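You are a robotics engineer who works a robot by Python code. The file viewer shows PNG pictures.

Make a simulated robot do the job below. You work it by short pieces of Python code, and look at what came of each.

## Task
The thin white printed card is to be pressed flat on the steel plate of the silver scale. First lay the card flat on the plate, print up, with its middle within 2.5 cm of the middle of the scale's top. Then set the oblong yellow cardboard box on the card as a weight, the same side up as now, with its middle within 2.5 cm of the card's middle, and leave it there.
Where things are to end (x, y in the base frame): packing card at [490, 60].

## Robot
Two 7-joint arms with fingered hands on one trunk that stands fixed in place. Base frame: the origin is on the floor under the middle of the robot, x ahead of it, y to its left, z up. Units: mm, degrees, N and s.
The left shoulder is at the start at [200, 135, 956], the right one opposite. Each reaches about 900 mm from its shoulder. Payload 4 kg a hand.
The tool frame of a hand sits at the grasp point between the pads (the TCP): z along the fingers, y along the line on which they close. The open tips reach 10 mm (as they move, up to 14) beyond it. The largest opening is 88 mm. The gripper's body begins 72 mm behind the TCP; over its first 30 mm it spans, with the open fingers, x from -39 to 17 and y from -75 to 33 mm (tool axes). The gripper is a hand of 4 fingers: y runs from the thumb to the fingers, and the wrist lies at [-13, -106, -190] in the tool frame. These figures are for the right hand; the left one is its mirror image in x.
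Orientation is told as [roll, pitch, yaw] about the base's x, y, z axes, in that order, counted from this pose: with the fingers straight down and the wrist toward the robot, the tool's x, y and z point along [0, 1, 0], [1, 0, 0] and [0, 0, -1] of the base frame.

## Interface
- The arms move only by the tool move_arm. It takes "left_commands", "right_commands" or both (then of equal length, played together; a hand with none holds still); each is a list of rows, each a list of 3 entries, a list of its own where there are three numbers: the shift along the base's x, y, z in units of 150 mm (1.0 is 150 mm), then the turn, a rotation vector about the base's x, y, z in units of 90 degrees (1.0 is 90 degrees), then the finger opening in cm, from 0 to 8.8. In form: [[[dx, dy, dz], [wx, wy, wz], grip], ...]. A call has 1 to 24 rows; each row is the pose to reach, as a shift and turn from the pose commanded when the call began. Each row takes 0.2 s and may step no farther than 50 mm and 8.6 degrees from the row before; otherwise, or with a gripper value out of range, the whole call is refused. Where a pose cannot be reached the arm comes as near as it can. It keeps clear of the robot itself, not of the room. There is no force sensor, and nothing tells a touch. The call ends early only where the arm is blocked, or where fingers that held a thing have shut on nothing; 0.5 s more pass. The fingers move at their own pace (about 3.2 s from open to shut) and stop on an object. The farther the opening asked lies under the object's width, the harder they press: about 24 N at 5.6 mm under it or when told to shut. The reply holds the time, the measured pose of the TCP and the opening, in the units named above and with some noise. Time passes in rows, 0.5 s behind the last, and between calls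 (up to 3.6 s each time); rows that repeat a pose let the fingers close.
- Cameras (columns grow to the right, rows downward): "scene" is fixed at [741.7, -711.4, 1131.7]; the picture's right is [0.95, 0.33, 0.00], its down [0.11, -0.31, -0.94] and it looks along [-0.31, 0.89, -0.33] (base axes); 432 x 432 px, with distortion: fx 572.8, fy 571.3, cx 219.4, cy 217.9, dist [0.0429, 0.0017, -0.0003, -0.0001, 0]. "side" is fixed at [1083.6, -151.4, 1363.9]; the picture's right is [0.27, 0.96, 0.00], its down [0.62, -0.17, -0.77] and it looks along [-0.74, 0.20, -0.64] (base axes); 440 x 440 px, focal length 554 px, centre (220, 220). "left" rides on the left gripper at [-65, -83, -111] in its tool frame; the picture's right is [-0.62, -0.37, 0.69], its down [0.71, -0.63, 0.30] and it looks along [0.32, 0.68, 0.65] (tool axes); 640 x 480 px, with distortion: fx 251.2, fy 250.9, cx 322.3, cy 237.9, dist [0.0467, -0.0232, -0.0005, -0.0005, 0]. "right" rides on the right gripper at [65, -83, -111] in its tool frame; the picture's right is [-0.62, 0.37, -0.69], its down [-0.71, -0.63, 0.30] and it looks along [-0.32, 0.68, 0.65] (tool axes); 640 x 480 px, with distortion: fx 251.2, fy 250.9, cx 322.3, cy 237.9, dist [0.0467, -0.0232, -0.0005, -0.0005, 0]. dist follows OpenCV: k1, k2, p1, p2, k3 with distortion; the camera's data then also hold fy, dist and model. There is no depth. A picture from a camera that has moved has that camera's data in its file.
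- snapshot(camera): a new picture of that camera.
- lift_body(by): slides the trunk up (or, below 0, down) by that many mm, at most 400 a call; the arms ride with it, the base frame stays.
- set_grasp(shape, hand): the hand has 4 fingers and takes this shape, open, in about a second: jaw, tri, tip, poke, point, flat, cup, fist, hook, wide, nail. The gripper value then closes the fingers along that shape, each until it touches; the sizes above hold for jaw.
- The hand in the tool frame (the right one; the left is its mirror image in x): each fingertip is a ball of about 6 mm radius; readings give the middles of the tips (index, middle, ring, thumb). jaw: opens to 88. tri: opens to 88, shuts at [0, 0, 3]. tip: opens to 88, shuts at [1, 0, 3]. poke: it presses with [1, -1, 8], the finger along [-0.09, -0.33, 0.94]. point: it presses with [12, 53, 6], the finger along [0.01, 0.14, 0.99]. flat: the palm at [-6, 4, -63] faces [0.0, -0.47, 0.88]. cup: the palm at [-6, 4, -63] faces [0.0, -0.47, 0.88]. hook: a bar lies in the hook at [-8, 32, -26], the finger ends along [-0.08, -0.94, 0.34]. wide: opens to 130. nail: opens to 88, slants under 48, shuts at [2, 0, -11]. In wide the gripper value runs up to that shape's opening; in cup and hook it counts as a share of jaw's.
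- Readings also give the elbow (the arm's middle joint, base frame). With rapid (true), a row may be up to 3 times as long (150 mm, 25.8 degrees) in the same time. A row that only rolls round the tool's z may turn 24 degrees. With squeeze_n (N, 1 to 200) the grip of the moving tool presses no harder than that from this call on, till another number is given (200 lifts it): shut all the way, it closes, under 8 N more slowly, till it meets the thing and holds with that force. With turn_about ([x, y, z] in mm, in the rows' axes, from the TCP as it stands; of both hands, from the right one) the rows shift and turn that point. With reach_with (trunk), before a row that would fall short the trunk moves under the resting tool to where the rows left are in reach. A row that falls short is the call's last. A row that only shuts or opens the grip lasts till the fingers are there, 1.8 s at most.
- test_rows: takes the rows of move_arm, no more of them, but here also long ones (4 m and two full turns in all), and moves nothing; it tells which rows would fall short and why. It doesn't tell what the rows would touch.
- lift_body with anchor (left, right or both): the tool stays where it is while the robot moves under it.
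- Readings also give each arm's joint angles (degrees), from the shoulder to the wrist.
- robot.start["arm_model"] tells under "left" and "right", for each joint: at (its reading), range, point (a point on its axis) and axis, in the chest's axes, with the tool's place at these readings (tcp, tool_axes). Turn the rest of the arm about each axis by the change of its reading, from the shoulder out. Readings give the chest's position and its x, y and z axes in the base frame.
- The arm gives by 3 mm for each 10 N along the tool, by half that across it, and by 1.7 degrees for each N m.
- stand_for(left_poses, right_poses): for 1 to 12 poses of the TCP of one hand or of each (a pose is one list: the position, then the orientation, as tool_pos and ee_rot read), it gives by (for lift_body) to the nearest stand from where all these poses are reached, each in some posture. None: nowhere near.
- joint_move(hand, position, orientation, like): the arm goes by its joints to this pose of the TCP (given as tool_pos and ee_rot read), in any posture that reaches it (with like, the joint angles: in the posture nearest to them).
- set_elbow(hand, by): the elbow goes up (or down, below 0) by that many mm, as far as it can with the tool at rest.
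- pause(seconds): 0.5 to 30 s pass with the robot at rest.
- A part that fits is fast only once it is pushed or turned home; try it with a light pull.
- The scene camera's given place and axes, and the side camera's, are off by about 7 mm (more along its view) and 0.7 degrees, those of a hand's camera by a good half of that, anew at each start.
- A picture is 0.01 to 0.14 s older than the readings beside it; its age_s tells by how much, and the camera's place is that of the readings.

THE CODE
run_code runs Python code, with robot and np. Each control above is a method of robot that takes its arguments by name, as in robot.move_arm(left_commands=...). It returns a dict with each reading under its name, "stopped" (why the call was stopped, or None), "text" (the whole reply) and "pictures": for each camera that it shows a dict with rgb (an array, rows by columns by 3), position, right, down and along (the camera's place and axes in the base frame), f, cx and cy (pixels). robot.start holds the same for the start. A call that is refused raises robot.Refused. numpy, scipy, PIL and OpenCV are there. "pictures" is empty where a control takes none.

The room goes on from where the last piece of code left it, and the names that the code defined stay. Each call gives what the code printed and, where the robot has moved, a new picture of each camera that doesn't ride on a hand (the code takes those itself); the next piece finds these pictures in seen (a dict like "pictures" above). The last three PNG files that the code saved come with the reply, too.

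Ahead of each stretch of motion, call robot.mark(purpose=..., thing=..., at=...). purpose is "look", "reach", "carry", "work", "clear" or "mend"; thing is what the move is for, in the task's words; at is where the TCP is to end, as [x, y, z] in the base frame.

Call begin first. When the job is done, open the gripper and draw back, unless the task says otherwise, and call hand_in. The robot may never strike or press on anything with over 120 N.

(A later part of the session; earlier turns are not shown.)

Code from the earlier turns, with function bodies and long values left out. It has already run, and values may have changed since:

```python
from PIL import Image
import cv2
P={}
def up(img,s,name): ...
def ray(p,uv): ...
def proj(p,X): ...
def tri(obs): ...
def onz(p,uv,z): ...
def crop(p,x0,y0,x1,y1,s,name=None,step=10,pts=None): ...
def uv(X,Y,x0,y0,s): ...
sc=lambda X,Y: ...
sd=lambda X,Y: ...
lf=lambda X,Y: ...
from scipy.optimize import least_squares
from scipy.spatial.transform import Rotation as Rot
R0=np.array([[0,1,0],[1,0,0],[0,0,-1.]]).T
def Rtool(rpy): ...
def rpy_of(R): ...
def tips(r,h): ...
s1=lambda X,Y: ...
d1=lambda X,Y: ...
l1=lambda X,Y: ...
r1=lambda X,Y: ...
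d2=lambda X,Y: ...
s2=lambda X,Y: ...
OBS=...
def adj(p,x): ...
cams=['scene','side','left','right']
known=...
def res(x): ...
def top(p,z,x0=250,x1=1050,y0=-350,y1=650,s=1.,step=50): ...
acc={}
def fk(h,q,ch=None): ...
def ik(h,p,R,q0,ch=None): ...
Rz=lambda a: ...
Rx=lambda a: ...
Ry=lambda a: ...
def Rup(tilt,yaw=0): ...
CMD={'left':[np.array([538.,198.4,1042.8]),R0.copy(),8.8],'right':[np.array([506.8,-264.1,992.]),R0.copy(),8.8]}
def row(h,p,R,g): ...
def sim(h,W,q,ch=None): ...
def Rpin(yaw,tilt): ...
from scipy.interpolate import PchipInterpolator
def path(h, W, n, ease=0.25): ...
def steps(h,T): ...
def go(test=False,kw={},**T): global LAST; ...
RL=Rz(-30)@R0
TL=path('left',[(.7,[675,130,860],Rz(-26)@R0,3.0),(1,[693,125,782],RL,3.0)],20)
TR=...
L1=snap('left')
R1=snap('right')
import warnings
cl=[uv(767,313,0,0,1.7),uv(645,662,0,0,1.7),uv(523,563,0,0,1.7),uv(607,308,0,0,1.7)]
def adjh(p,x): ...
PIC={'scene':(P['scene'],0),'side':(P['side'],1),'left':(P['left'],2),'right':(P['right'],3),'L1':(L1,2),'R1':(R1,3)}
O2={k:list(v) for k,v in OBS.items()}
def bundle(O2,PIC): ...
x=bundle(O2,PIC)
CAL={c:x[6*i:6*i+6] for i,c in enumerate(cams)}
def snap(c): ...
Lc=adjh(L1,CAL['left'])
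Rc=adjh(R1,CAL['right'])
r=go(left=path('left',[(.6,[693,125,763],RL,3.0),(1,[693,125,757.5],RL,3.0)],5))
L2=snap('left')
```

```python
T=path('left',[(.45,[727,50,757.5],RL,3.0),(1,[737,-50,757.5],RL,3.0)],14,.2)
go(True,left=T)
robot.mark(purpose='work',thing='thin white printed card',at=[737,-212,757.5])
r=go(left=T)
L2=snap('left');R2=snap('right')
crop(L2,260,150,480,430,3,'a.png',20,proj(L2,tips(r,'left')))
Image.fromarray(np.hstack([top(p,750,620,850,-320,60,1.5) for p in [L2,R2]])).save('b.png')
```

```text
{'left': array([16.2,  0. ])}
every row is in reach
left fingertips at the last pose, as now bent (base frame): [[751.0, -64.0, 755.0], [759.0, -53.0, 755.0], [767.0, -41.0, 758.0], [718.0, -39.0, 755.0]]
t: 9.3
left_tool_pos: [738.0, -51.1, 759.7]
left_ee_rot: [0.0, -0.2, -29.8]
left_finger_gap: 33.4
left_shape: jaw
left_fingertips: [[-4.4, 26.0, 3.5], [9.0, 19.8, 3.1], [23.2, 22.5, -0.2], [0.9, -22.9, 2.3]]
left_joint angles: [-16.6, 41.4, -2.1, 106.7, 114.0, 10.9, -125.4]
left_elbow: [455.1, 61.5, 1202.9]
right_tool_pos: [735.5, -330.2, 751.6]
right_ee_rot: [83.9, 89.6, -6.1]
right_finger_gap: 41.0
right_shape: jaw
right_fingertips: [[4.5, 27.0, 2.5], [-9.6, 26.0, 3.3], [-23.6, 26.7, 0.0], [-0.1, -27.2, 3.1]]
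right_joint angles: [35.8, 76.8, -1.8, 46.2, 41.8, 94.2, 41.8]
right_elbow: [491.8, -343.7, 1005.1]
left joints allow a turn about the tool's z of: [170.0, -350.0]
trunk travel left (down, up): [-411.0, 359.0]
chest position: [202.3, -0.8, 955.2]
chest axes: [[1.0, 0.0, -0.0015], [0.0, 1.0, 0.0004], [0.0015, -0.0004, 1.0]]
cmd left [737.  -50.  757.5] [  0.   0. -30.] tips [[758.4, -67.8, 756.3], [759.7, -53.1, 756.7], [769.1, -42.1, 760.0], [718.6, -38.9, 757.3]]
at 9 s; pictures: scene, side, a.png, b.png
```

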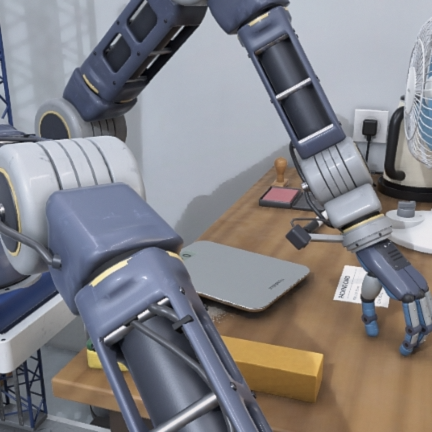

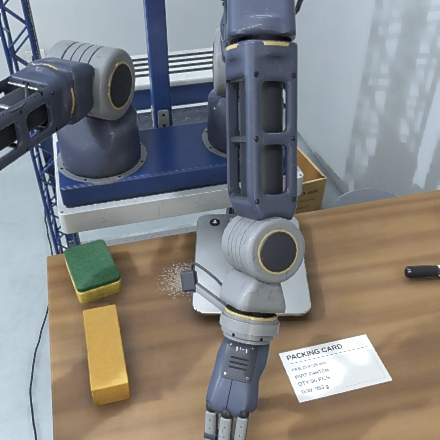

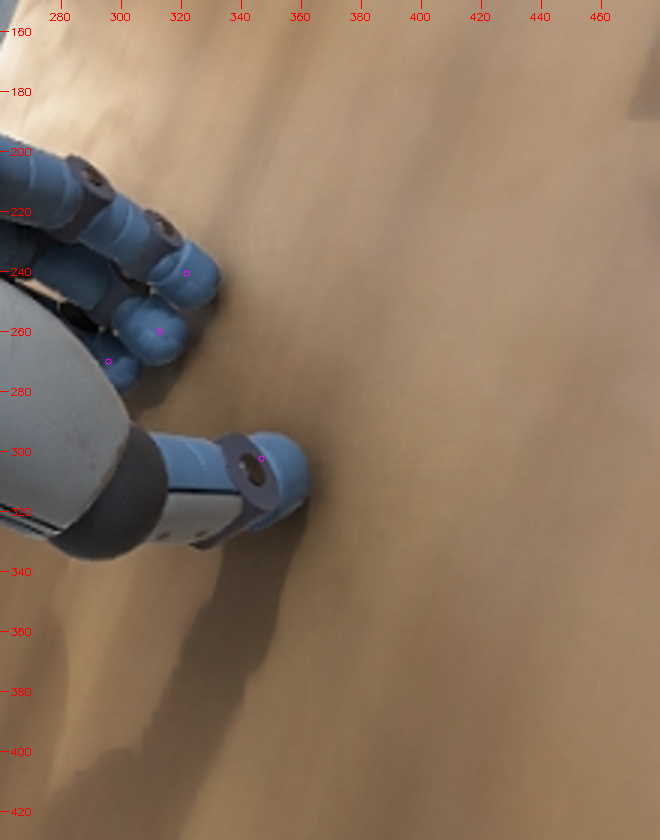

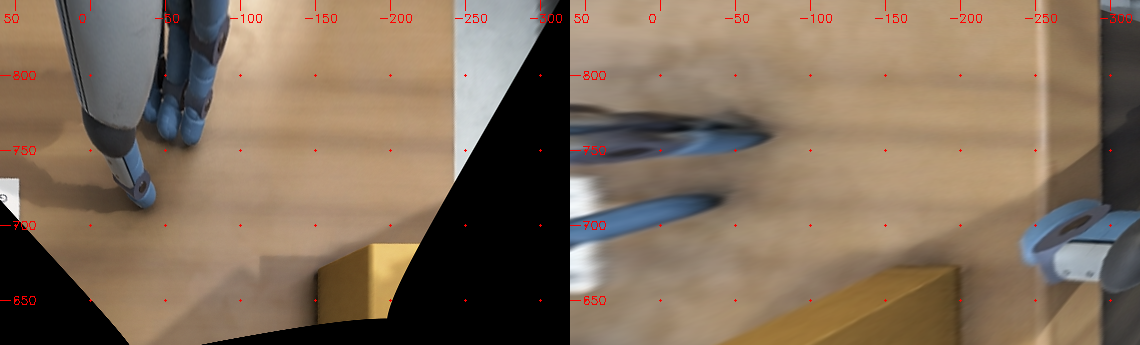

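```python
def quad(img,box,thr=None):
    x0,y0,x1,y1=box;s=6
    a=cv2.resize(img[y0:y1,x0:x1],None,fx=s,fy=s,interpolation=cv2.INTER_CUBIC)
    b=a[...,2]
    t,m=cv2.threshold(b,0,255,cv2.THRESH_OTSU) if thr is None else cv2.threshold(b,thr,255,0)
    c=max(cv2.findContours(m,cv2.RETR_EXTERNAL,cv2.CHAIN_APPROX_NONE)[0],key=cv2.contourArea)
    q=cv2.approxPolyDP(cv2.convexHull(c),20,True)[:,0].astype(float);c=c[:,0].astype(float);Ls=[]
    for i in range(len(q)):
        p,r_=q[i-1],q[i];d=(r_-p)/np.linalg.norm(r_-p);n=np.array([-d[1],d[0]]);u=(c-p)@d/np.linalg.norm(r_-p)
        k=c[(abs((c-p)@n)<10)&(u>.1)&(u<.9)];vx,vy,px,py=cv2.fitLine(k.astype('f'),cv2.DIST_HUBER,0,.01,.01).ravel();Ls.append(np.array([-vy,vx,vy*px-vx*py]))
    out=[]
    for i in range(len(q)):
        h=np.cross(Ls[i],Ls[(i+1)%len(q)]);out.append((h[:2]/h[2]+.5)/s-.5+[x0,y0])
    return np.array(out)
D=snap('side')
for im in [acc['side'],D['rgb']]:
    q=quad(im,(275,328,400,410));print(np.array([onz(D,u,750) for u in q]).round(2).tolist())
Image.fromarray(np.vstack([crop(acc['side'],270,325,400,410,7),crop(D,270,325,400,410,7)])).save('a.png')
up(L2['rgb'],1.7,'b.png')
crop(R2,100,290,240,400,8,'c.png',20,proj(R2,tips(r,'left')))
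```

```text
[[731.94, 175.02, 750.0], [731.75, 46.96, 750.0], [654.99, 47.18, 750.0], [655.04, 175.15, 750.0]]
[[731.95, 173.79, 750.0], [731.86, 46.13, 750.0], [655.36, 46.44, 750.0], [655.4, 174.5, 750.0]]
at 9 s; pictures: a.png, b.png, c.png
```

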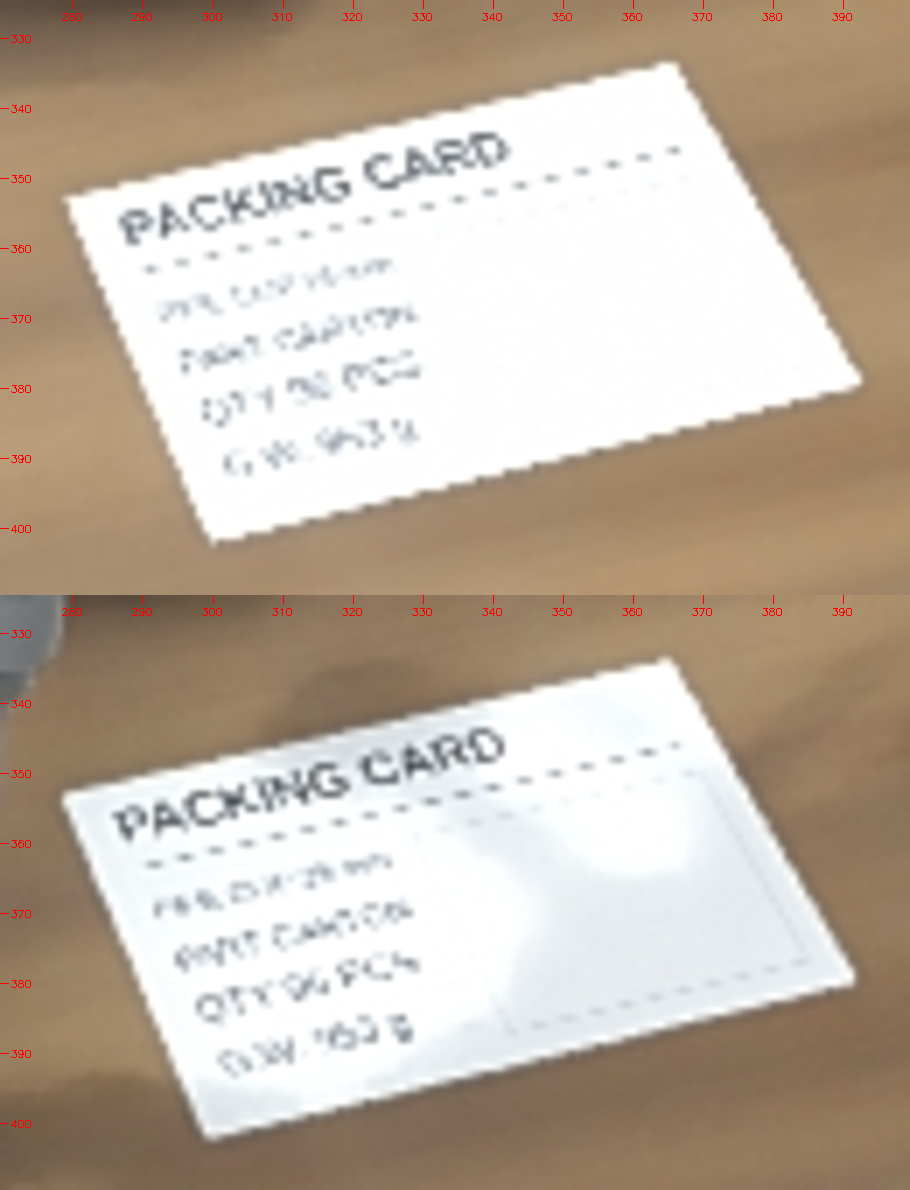

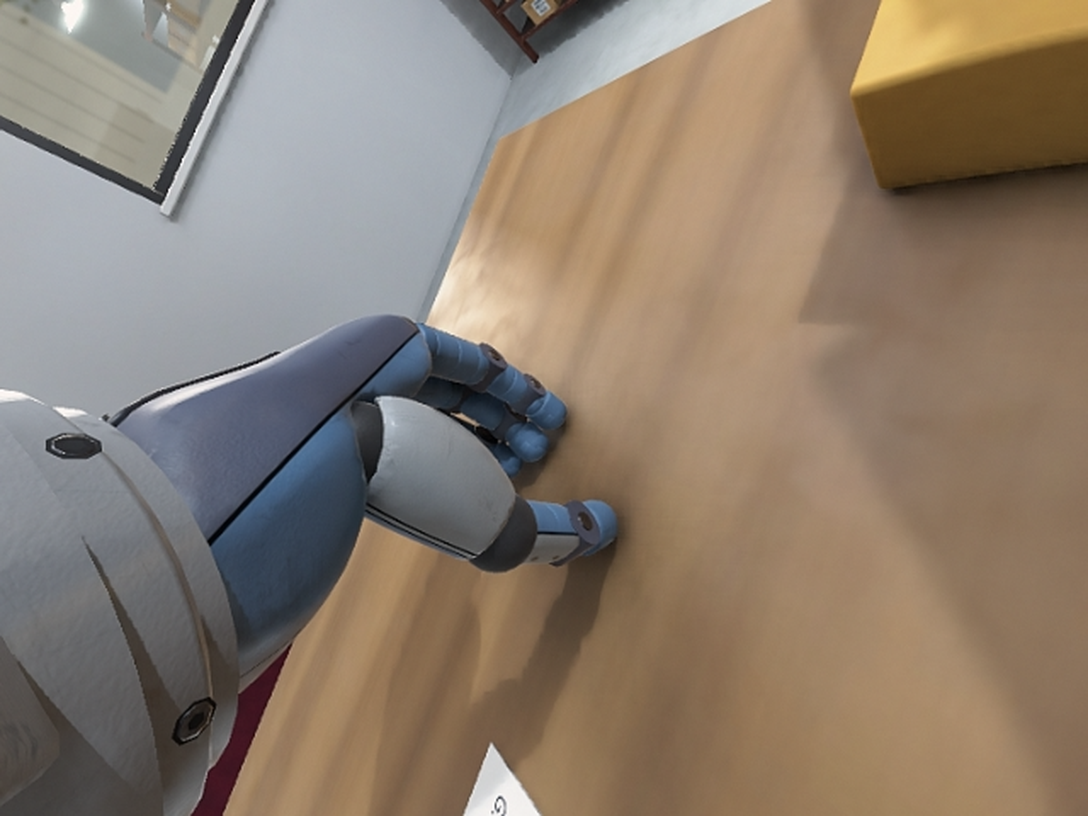

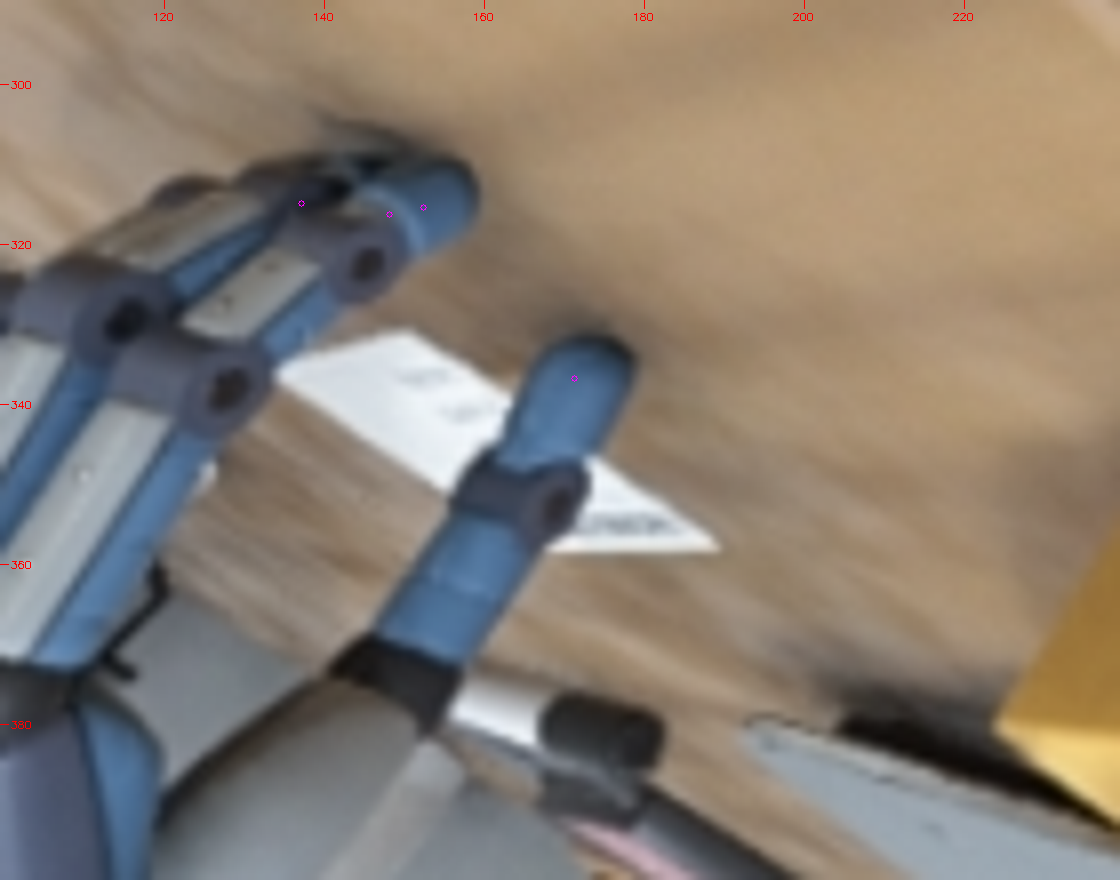

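```python
robot.mark(purpose='mend',thing='thin white printed card',at=[630,135,800])
r=go(left=path('left',[(.2,[733,-45,780],RL,3.0),(1,[630,135,800],Rz(-20)@Ry(8)@R0,8.8)],11))
r=robot.set_grasp(shape='flat',hand='left');print(r['text']);print(tips(r,'left'))
L2=snap('left')
crop(L2,160,100,520,400,3,'a.png',20,proj(L2,tips(r,'left')))
p=snap('scene');crop(p,250,150,432,320,6,'b.png',20,proj(p,tips(r,'left')))
```

```text
t: 12.2
left_tool_pos: [631.3, 135.2, 799.5]
left_ee_rot: [0.2, 8.0, -19.9]
left_finger_gap: 88.2
left_shape: jaw
left_fingertips: [[-4.4, 50.4, 1.9], [9.9, 50.0, 3.4], [22.5, 49.6, -0.2], [0.1, -50.8, 1.4]]
left_joint angles: [7.7, 24.2, 1.8, 128.4, 85.4, 11.6, -108.6]
left_elbow: [380.4, 159.2, 1270.0]
right_tool_pos: [735.6, -329.9, 751.6]
right_ee_rot: [83.0, 89.7, -7.1]
right_finger_gap: 41.0
right_shape: jaw
right_fingertips: [[4.5, 27.0, 2.5], [-9.6, 26.0, 3.3], [-23.6, 26.7, 0.0], [-0.1, -27.2, 3.1]]
right_joint angles: [35.8, 76.8, -1.8, 46.3, 41.8, 94.2, 41.8]
right_elbow: [491.8, -343.7, 1005.1]
left joints allow a turn about the tool's z of: [200.0, 0.0]
trunk travel left (down, up): [-411.0, 359.0]
chest position: [202.4, -0.7, 954.9]
chest axes: [[1.0, 0.0, -0.0017], [0.0, 1.0, 0.0003], [0.0017, -0.0003, 1.0]]
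cmd left [630. 135. 800.] [  0.   8. -20.] tips [[676.5, 114.2, 790.6], [680.8, 127.8, 789.2], [685.2, 139.6, 792.9], [583.9, 152.5, 805.2]]
t: 13.1
left_tool_pos: [631.3, 134.9, 799.8]
left_ee_rot: [0.2, 8.0, -19.9]
left_finger_gap: 0.0
left_shape: flat
left_fingertips: [[-9.9, 79.8, -19.2], [8.7, 86.2, -14.0], [27.1, 80.1, -17.1], [-39.6, 44.0, -37.3]]
left_joint angles: [7.6, 24.1, 1.7, 128.4, 85.1, 11.6, -108.3]
left_elbow: [380.4, 159.2, 1270.0]
right_tool_pos: [735.6, -330.1, 751.7]
right_ee_rot: [82.1, 89.7, -8.0]
right_finger_gap: 41.0
right_shape: jaw
right_fingertips: [[4.5, 27.0, 2.5], [-9.6, 26.0, 3.3], [-23.6, 26.7, 0.0], [-0.1, -27.2, 3.1]]
right_joint angles: [35.8, 76.8, -1.8, 46.3, 41.8, 94.2, 41.8]
right_elbow: [491.8, -343.7, 1005.1]
trunk travel left (down, up): [-411.0, 359.0]
chest position: [202.4, -0.7, 954.9]
chest axes: [[1.0, 0.0, -0.0017], [0.0, 1.0, 0.0003], [0.0017, -0.0003, 1.0]]
[[704.7  97.7 807.7]
 [716.3 113.3 801.7]
 [717.3 132.5 805.7]
 [663.6  81.  830.5]]
at 13 s; pictures: scene, side, a.png, b.png
```

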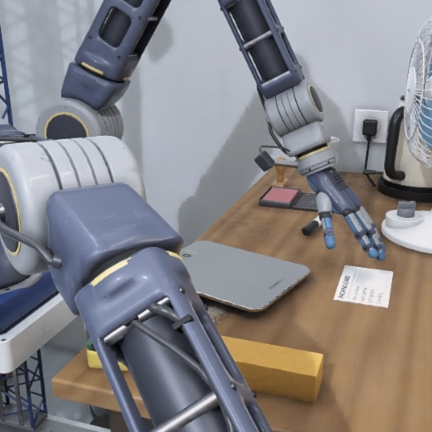

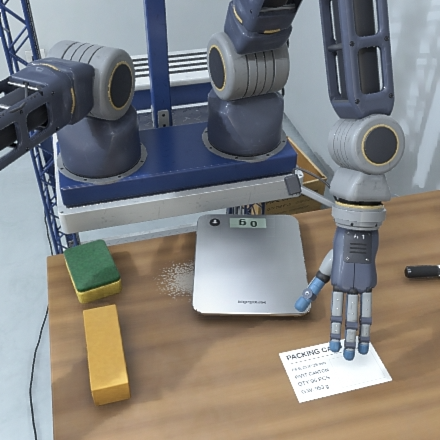

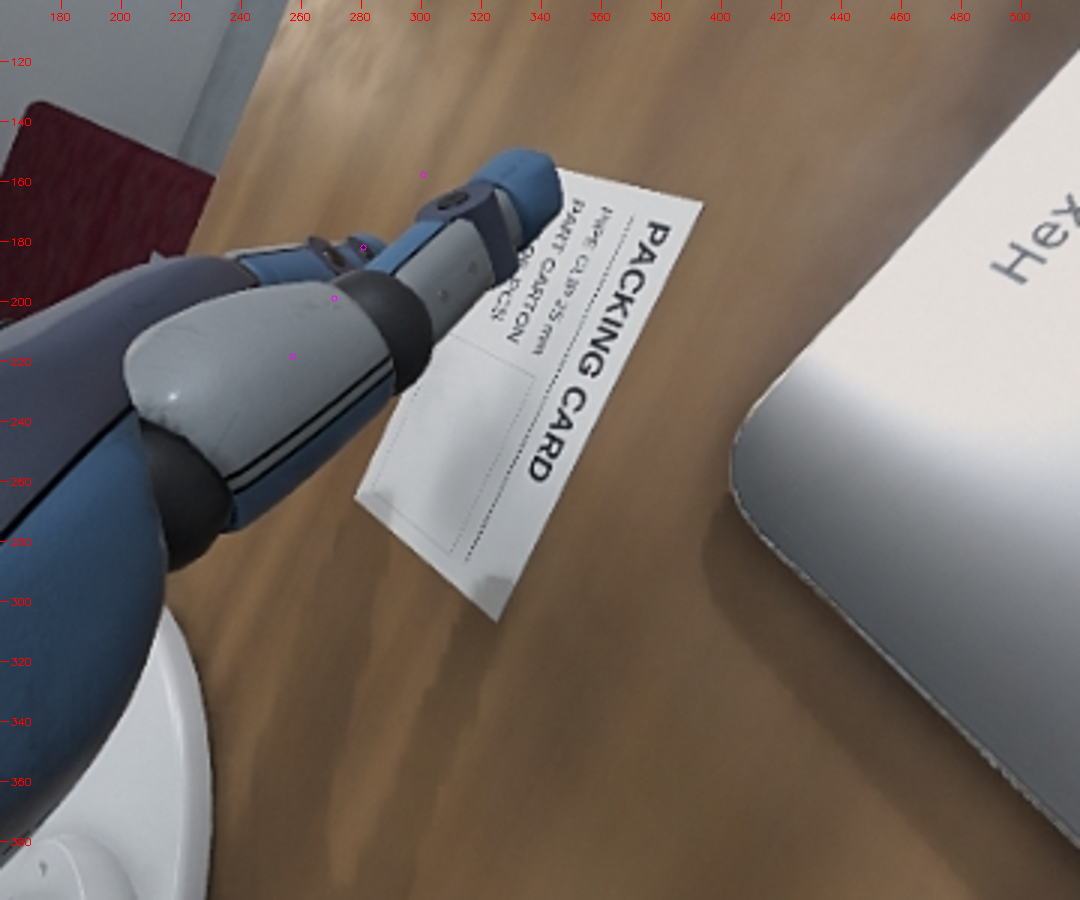

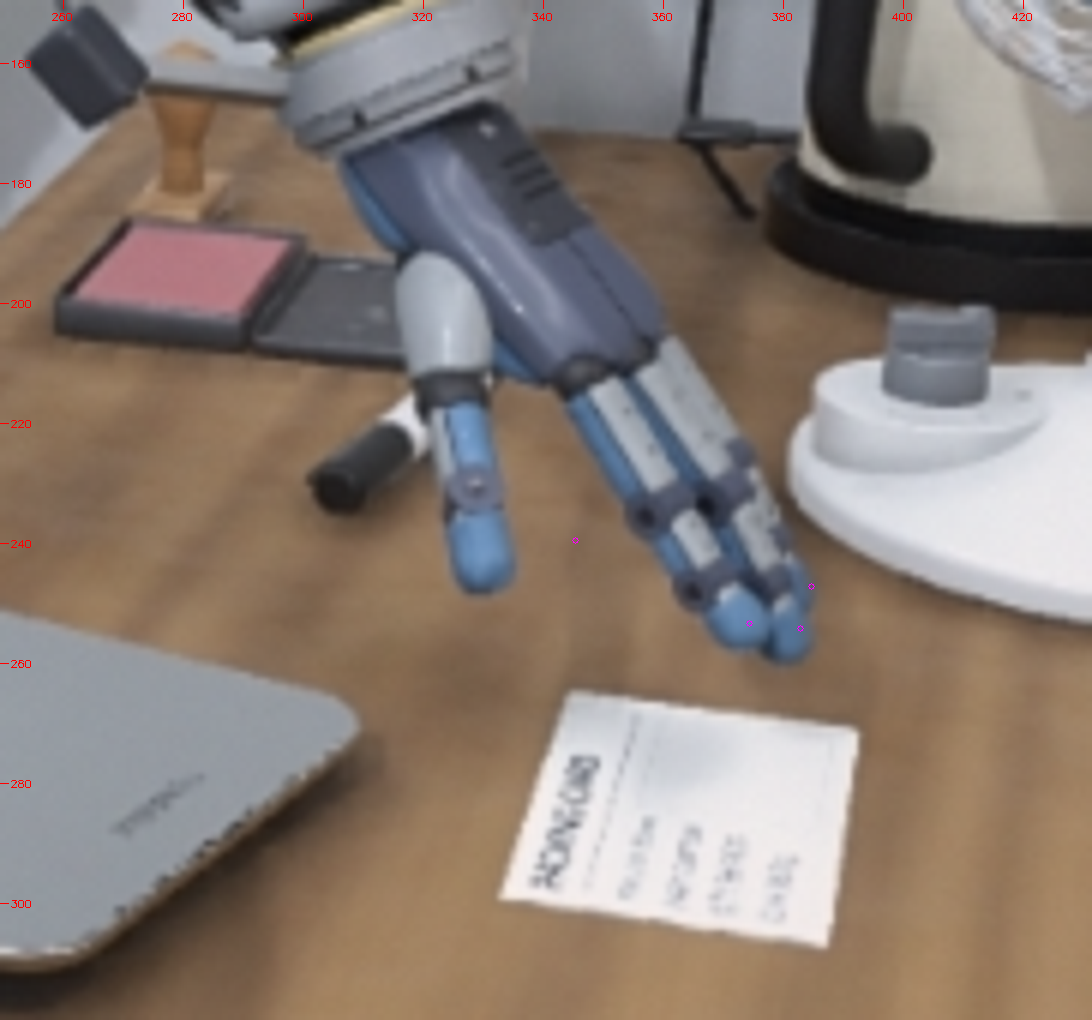

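```python
FT=np.array(r['left_fingertips'])
RF=Rz(-20)@Rx(10)@Ry(4)@R0
print((FT@RF.T))
off=(FT[1:3]@RF.T).mean(0)
c0=np.array([697,125,755.])
print(c0-off)
robot.mark(purpose='mend',thing='thin white printed card',at=list(map(float,c0-off)))
r=go(left=path('left',[(.7,c0-off+[0,0,7],RF,8.8),(1,c0-off,RF,8.8)],8))
print(r['left_fingertips'])
p=snap('scene');crop(p,280,190,432,320,7,'b.png',20,proj(p,tips(r,'left')))
```

```text
[[ 71.9 -39.1  11.7]
 [ 84.2 -23.    9.3]
 [ 84.7  -4.5  16. ]
 [ 28.3 -58.1  26.7]]
[612.6 138.8 742.3]
t: 15.9
left_tool_pos: [612.9, 138.2, 742.0]
left_ee_rot: [9.9, 3.8, -19.3]
left_finger_gap: 0.0
left_shape: flat
left_fingertips: [[-10.4, 82.6, -21.3], [9.2, 90.0, -17.3], [27.1, 82.6, -20.4], [-34.1, 47.3, -38.7]]
left_joint angles: [-27.2, 36.5, -34.5, 137.6, 140.1, 32.2, -156.3]
left_elbow: [421.3, 42.4, 1230.7]
right_tool_pos: [735.6, -330.2, 751.5]
right_ee_rot: [83.5, 89.7, -6.6]
right_finger_gap: 41.0
right_shape: jaw
right_fingertips: [[4.5, 27.0, 2.5], [-9.6, 26.0, 3.3], [-23.6, 26.7, 0.0], [-0.1, -27.2, 3.1]]
right_joint angles: [35.8, 76.9, -1.8, 46.2, 41.8, 94.2, 41.8]
right_elbow: [491.8, -343.7, 1005.1]
left joints allow a turn about the tool's z of: [220.0, -360.0]
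trunk travel left (down, up): [-411.0, 359.0]
chest position: [202.4, -0.8, 955.5]
chest axes: [[1.0, 0.0, -0.0016], [0.0, 1.0, 0.0004], [0.0016, -0.0004, 1.0]]
cmd left [612.6 138.8 742.3] [ 10.    3.9 -19.3] tips [[687.3, 97.4, 755.7], [700.8, 113.9, 754.6], [699.9, 132.3, 761.2], [646.2, 83.9, 771.1]]
[[-10.4, 82.6, -21.3], [9.2, 90.0, -17.3], [27.1, 82.6, -20.4], [-34.1, 47.3, -38.7]]
at 16 s; pictures: scene, side, b.png
```

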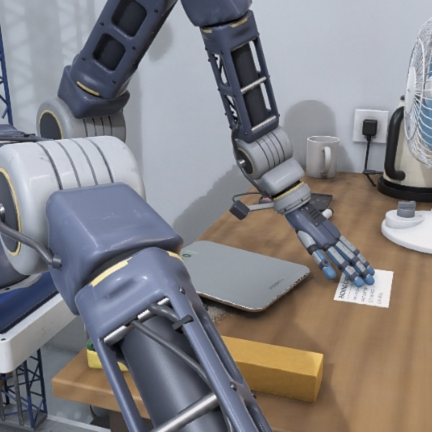

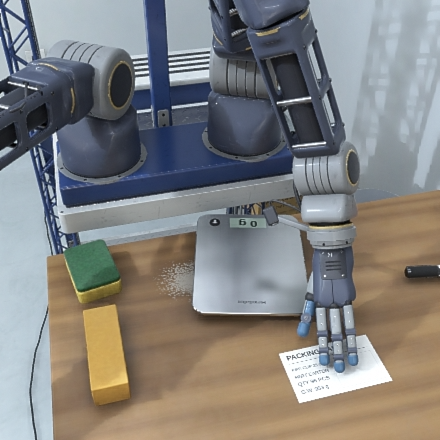

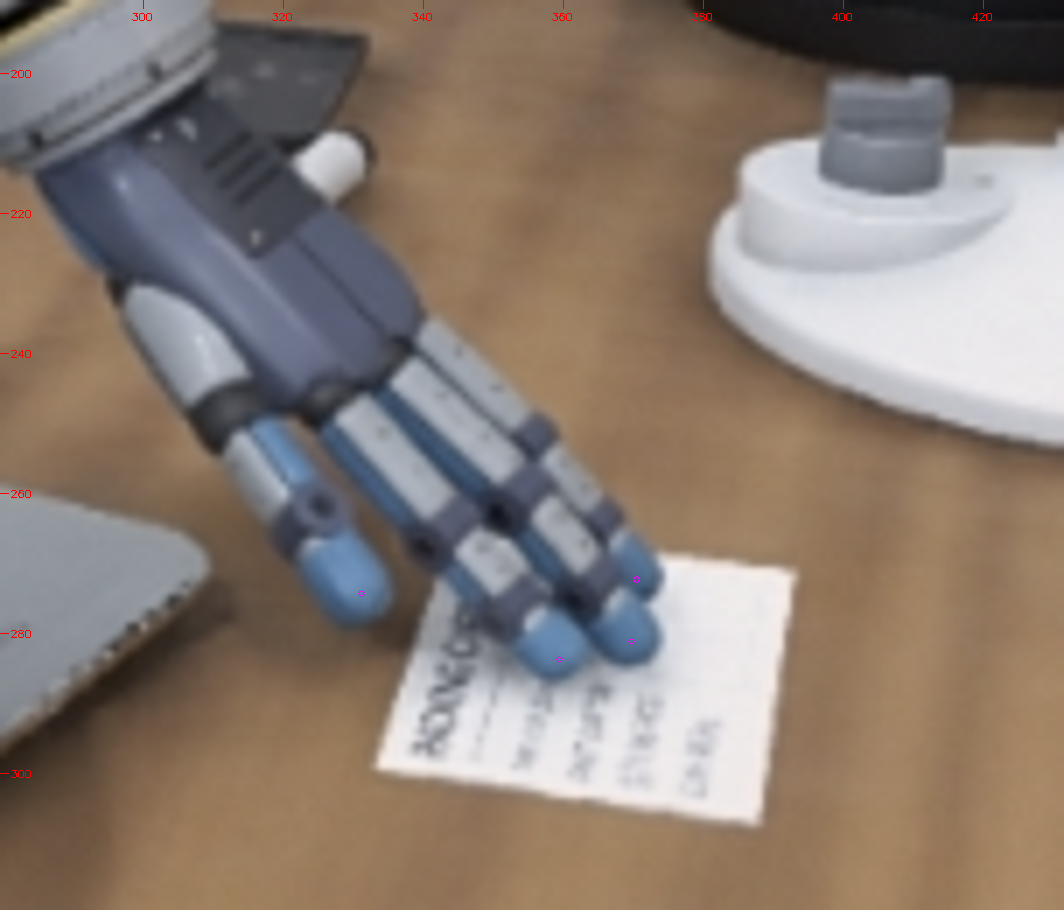

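```python
p0=CMD['left'][0].copy()
robot.mark(purpose='work',thing='thin white printed card',at=list(map(float,p0+[24,-18,0])))
r=go(left=path('left',[(1,p0+[24,-18,-.5],RF,8.8)],6))
D=snap('side');p=snap('scene')
Image.fromarray(np.hstack([top(q,750,600,820,-20,220,2.4,20) for q in [D,p]])).save('a.png')
```

```text
t: 17.5
left_tool_pos: [636.8, 120.4, 743.7]
left_ee_rot: [9.9, 3.8, -19.2]
left_finger_gap: 0.0
left_shape: flat
left_fingertips: [[-10.4, 82.6, -21.3], [8.9, 89.1, -16.8], [27.1, 82.6, -20.4], [-34.1, 47.3, -38.7]]
left_joint angles: [-33.1, 39.4, -38.4, 133.1, 135.9, 30.8, -146.9]
left_elbow: [422.3, 16.5, 1217.3]
right_tool_pos: [735.6, -330.2, 751.6]
right_ee_rot: [83.9, 89.7, -6.3]
right_finger_gap: 41.0
right_shape: jaw
right_fingertips: [[4.5, 27.0, 2.5], [-9.6, 26.0, 3.3], [-23.6, 26.7, 0.0], [-0.1, -27.2, 3.1]]
right_joint angles: [35.8, 76.8, -1.8, 46.3, 41.8, 94.3, 41.8]
right_elbow: [491.8, -343.7, 1005.1]
left joints allow a turn about the tool's z of: [220.0, -350.0]
trunk travel left (down, up): [-411.0, 359.0]
chest position: [202.4, -0.8, 954.9]
chest axes: [[1.0, 0.0, -0.0016], [0.0, 1.0, 0.0004], [0.0016, -0.0004, 1.0]]
cmd left [636.6 120.8 741.8] [ 10.    3.9 -19.3] tips [[711.3, 79.7, 757.4], [723.8, 96.3, 755.8], [723.8, 114.7, 762.9], [670.2, 66.2, 772.8]]
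at 17 s; pictures: scene, side, a.png
```

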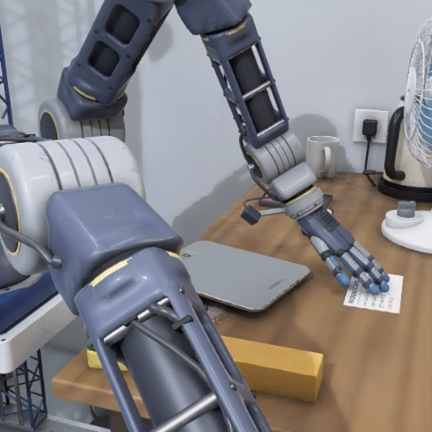

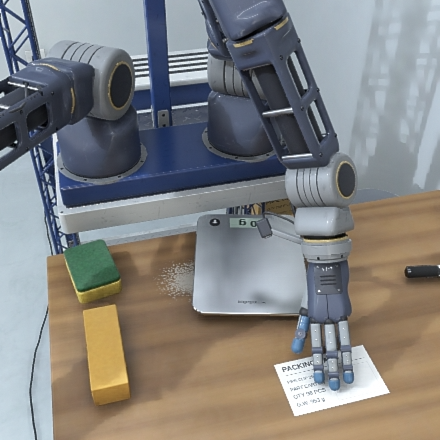

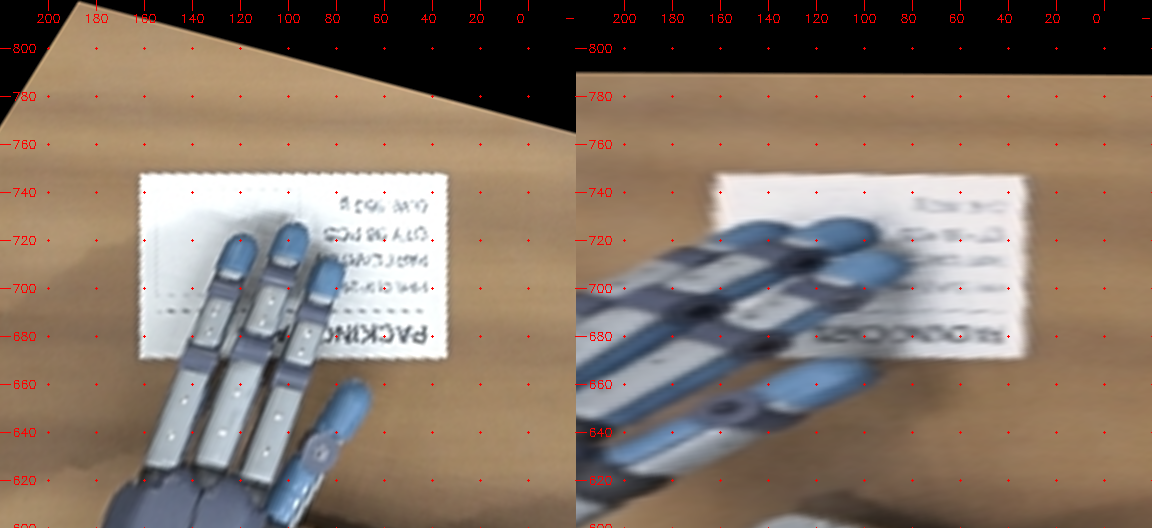

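```python
p0=CMD['left'][0].copy()
TL=path('left',[(.45,p0+[36,-60,0],RF,8.8),(1,p0+[54,-150,0],RF,8.8)],14,.2)
TR=path('right',[(1,[762,-330,751],Rup(0),4.)],14)
go(True,left=TL,right=TR)
robot.mark(purpose='work',thing='thin white printed card',at=[690,-200,742])
r=go(left=TL,right=TR)
L2=snap('left');R2=snap('right');D=snap('side');p=snap('scene')
Image.fromarray(np.vstack([np.hstack([top(q,750,620,850,-200,70,2,20) for q in qq]) for qq in [[D,p],[L2,R2]]])).save('a.png')
```

```text
{'left': array([14.9,  0. ]), 'right': array([2.5, 0. ])}
every row is in reach
left fingertips at the last pose, as now bent (base frame): [[764.0, -69.0, 756.0], [777.0, -53.0, 755.0], [777.0, -35.0, 761.0], [723.0, -84.0, 772.0]]
right fingertips at the last pose, as now bent (base frame): [[767.0, -327.0, 726.0], [753.0, -327.0, 726.0], [739.0, -330.0, 725.0], [762.0, -328.0, 779.0]]
t: 21.4
left_tool_pos: [690.6, -29.0, 742.9]
left_ee_rot: [9.9, 3.7, -19.2]
left_finger_gap: 0.0
left_shape: flat
left_fingertips: [[-10.4, 82.6, -21.3], [8.9, 89.1, -16.8], [27.1, 82.6, -20.4], [-34.1, 47.3, -38.7]]
left_joint angles: [-44.8, 43.1, -29.9, 116.4, 140.1, 11.2, -133.4]
left_elbow: [404.2, -41.4, 1194.9]
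right_tool_pos: [762.3, -329.4, 751.8]
right_ee_rot: [86.9, 89.7, -3.1]
right_finger_gap: 41.0
right_shape: jaw
right_fingertips: [[4.5, 27.0, 2.5], [-9.6, 26.0, 3.3], [-23.6, 26.7, 0.0], [-0.1, -27.2, 3.1]]
right_joint angles: [34.8, 84.0, -1.0, 30.4, 42.7, 99.7, 48.7]
right_elbow: [499.1, -341.0, 957.6]
left joints allow a turn about the tool's z of: [20.0, -340.0]
right joints allow a turn about the tool's z of: [0.0, -130.0]
trunk travel left (down, up): [-411.0, 359.0]
chest position: [202.4, -0.9, 955.6]
chest axes: [[1.0, 0.0, -0.0016], [0.0, 1.0, 0.0005], [0.0016, -0.0005, 1.0]]
cmd left [690.6 -29.2 741.8] [ 10.    3.9 -19.3] tips [[765.0, -69.6, 756.7], [777.6, -53.1, 755.2], [777.6, -34.7, 762.3], [723.9, -83.2, 772.0]]
cmd right [ 762. -330.  751.] [90. 90.  0.] tips [[766.9, -326.9, 724.8], [752.8, -326.1, 725.7], [738.8, -329.4, 725.0], [762.1, -326.3, 779.0]]
at 21 s; pictures: scene, side, a.png
```

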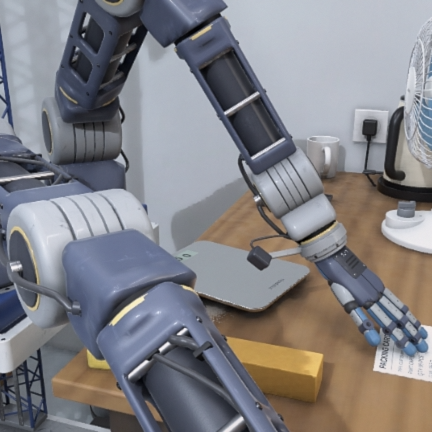

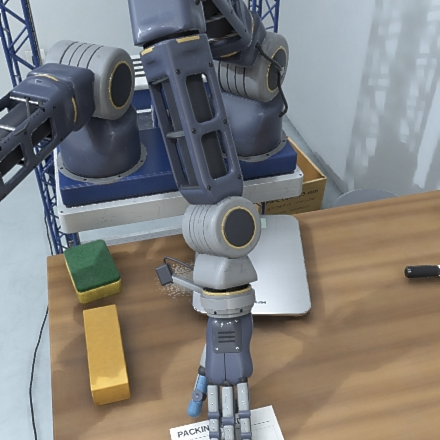

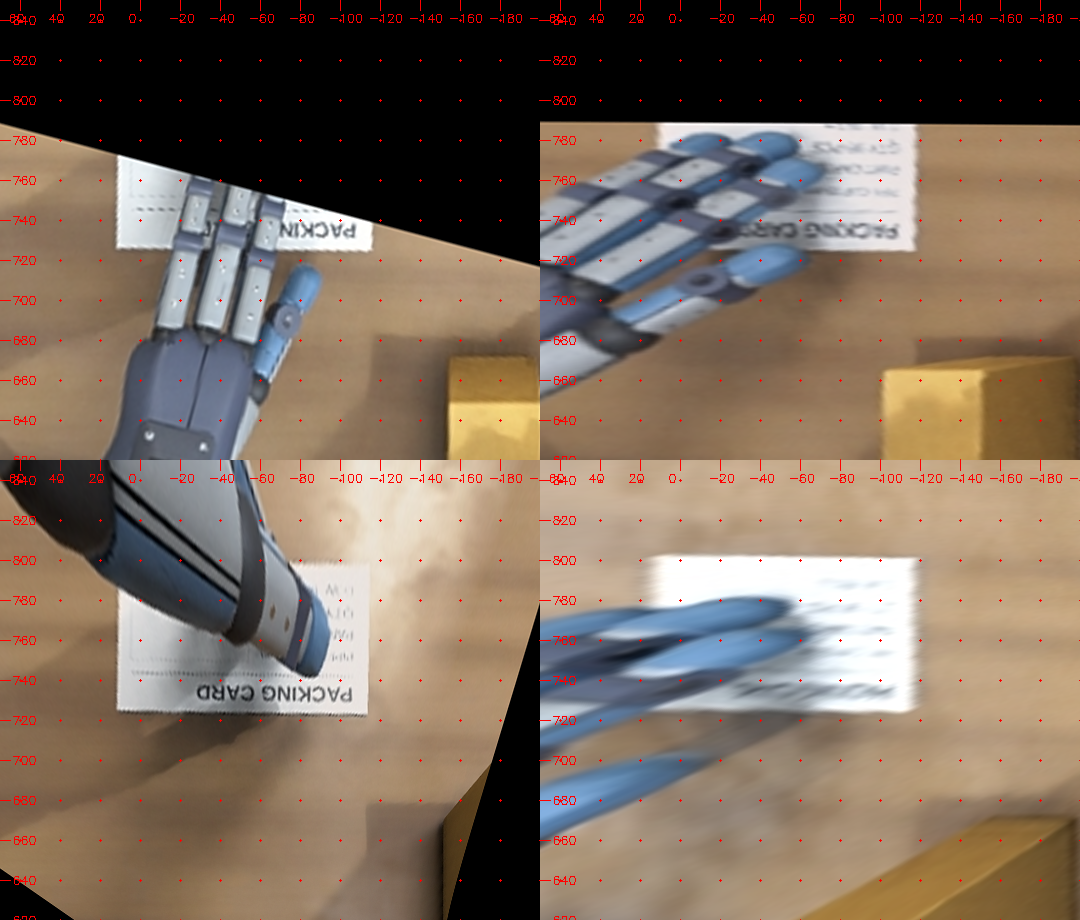

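```python
def boxline(y): return [[672,y,z] for z in range(750,785,3)]+[[x_,y,784] for x_ in range(600,673,4)]
crop(p,270,220,432,380,6,'a.png',20,np.vstack([proj(p,boxline(-60)),proj(p,tips(r,'left'))]))
crop(R2,110,280,300,440,6,'b.png',20,np.vstack([proj(R2,boxline(-60)),proj(R2,tips(r,'left'))]))
crop(D,150,310,290,440,7,'c.png',20,proj(D,tips(r,'left')))
```

```text
at 21 s; pictures: a.png, b.png, c.png
```

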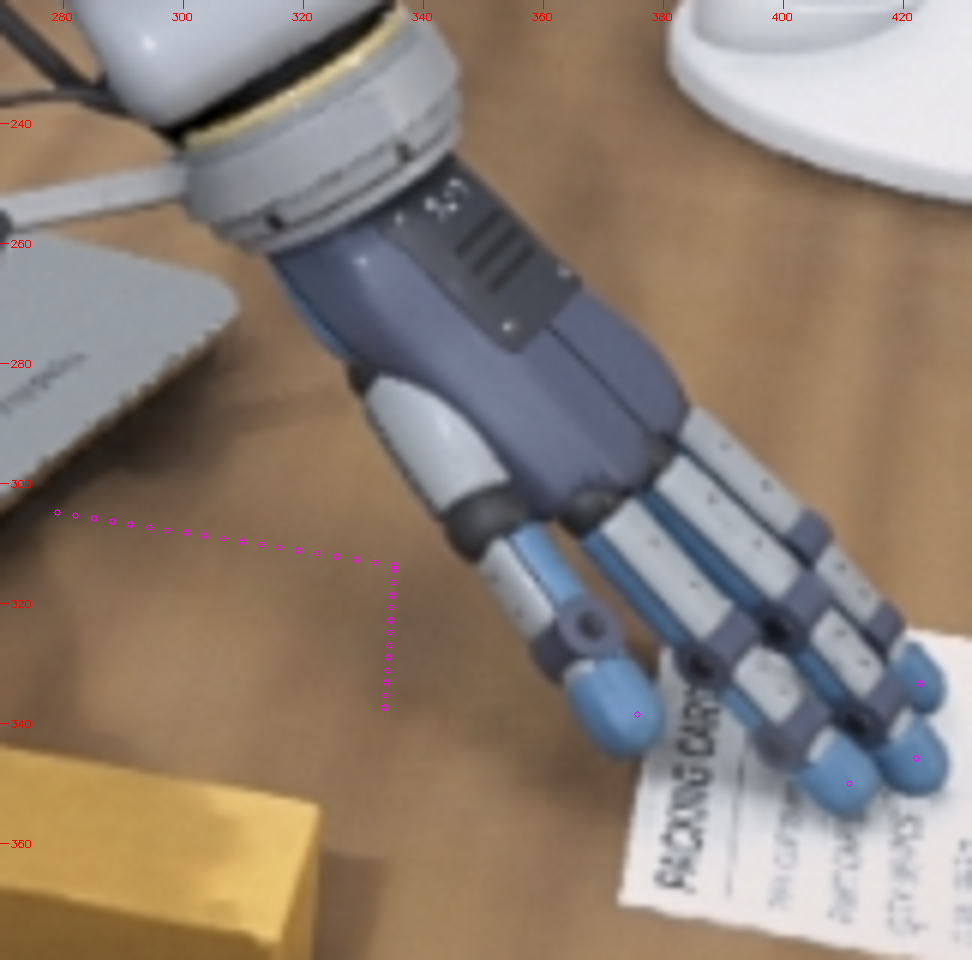

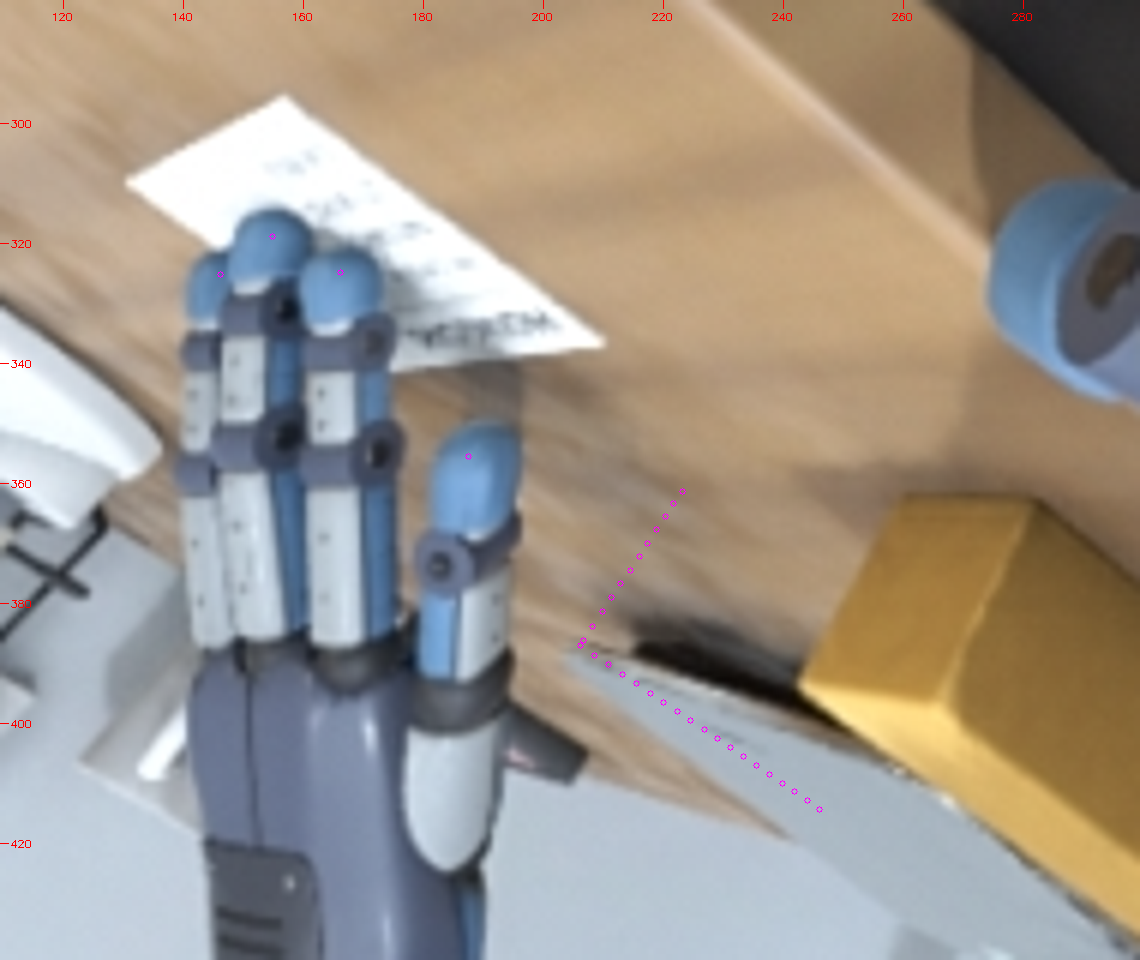

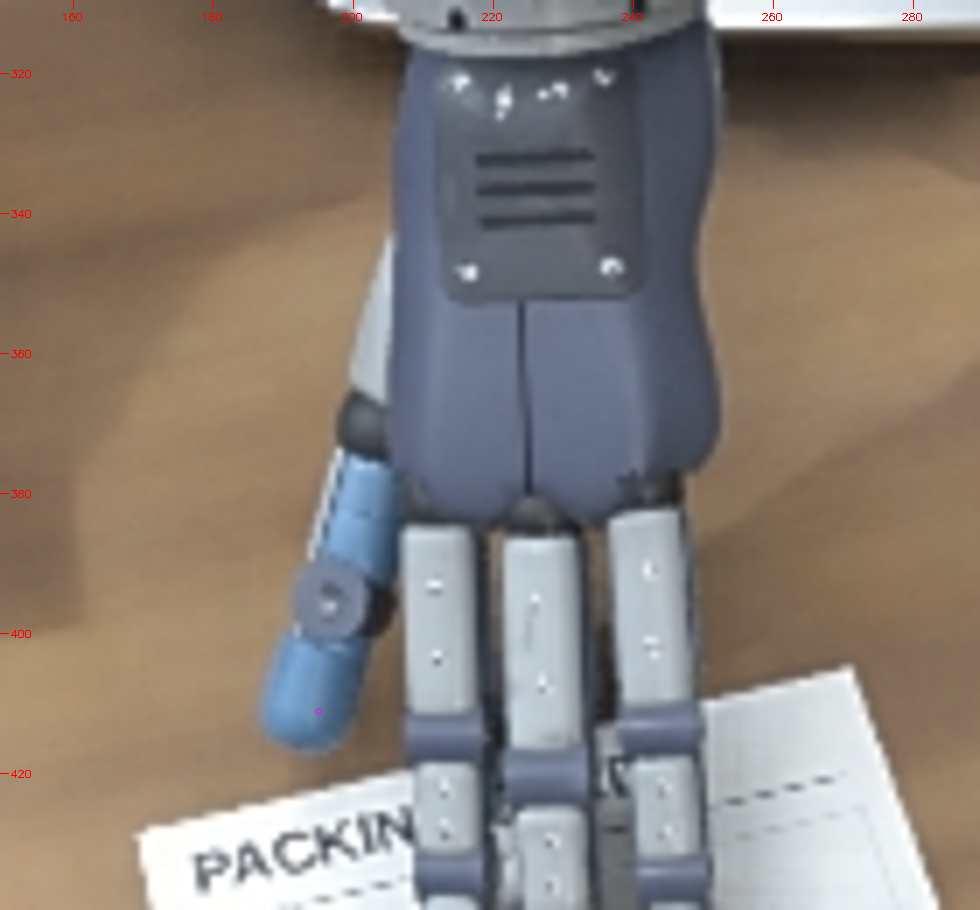

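```python
p0=CMD['left'][0].copy()
TL=path('left',[(1,p0+[0,-172,0],RF,8.8)],15,.25)
go(True,left=TL)
robot.mark(purpose='work',thing='thin white printed card',at=[691,-201,742])
r=go(left=TL)
L2=snap('left');R2=snap('right');D=snap('side');p=snap('scene')
Image.fromarray(np.hstack([top(q,750,650,850,-340,-120,2.5,20) for q in [L2,R2]])).save('a.png')
crop(R2,140,180,400,400,4,'b.png',20,proj(R2,tips(r,'right')))
crop(L2,200,0,520,300,3,'c.png',20,proj(L2,tips(r,'right')))
```

```text
{'left': array([14.8,  0. ])}
every row is in reach
left fingertips at the last pose, as now bent (base frame): [[764.0, -241.0, 756.0], [777.0, -225.0, 755.0], [777.0, -207.0, 761.0], [723.0, -256.0, 772.0]]
t: 24.9
left_tool_pos: [689.3, -201.6, 742.2]
left_ee_rot: [9.9, 3.7, -19.2]
left_finger_gap: 0.0
left_shape: flat
left_fingertips: [[-10.4, 80.7, -21.0], [8.6, 90.0, -16.9], [27.1, 82.6, -20.4], [-34.1, 47.3, -38.7]]
left_joint angles: [-51.9, 48.8, -17.7, 96.0, 139.3, -11.2, -121.1]
left_elbow: [390.2, -90.8, 1166.4]
right_tool_pos: [762.3, -329.4, 751.5]
right_ee_rot: [86.9, 89.7, -3.1]
right_finger_gap: 41.0
right_shape: jaw
right_fingertips: [[4.5, 27.0, 2.5], [-9.6, 26.0, 3.3], [-23.6, 26.7, 0.0], [-0.1, -27.2, 3.1]]
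right_joint angles: [34.8, 84.0, -1.0, 30.4, 42.7, 99.7, 48.7]
right_elbow: [499.1, -341.0, 957.6]
left joints allow a turn about the tool's z of: [40.0, -50.0]
trunk travel left (down, up): [-411.0, 359.0]
chest position: [202.4, -1.0, 955.6]
chest axes: [[1.0, 0.0, -0.0017], [0.0, 1.0, 0.0007], [0.0017, -0.0007, 1.0]]
cmd left [ 690.6 -201.2  741.8] [ 10.    3.9 -19.3] tips [[761.9, -241.6, 755.9], [777.1, -226.3, 754.5], [776.3, -207.3, 761.6], [722.6, -255.8, 771.3]]
at 25 s; pictures: scene, side, a.png, b.png, c.png
```

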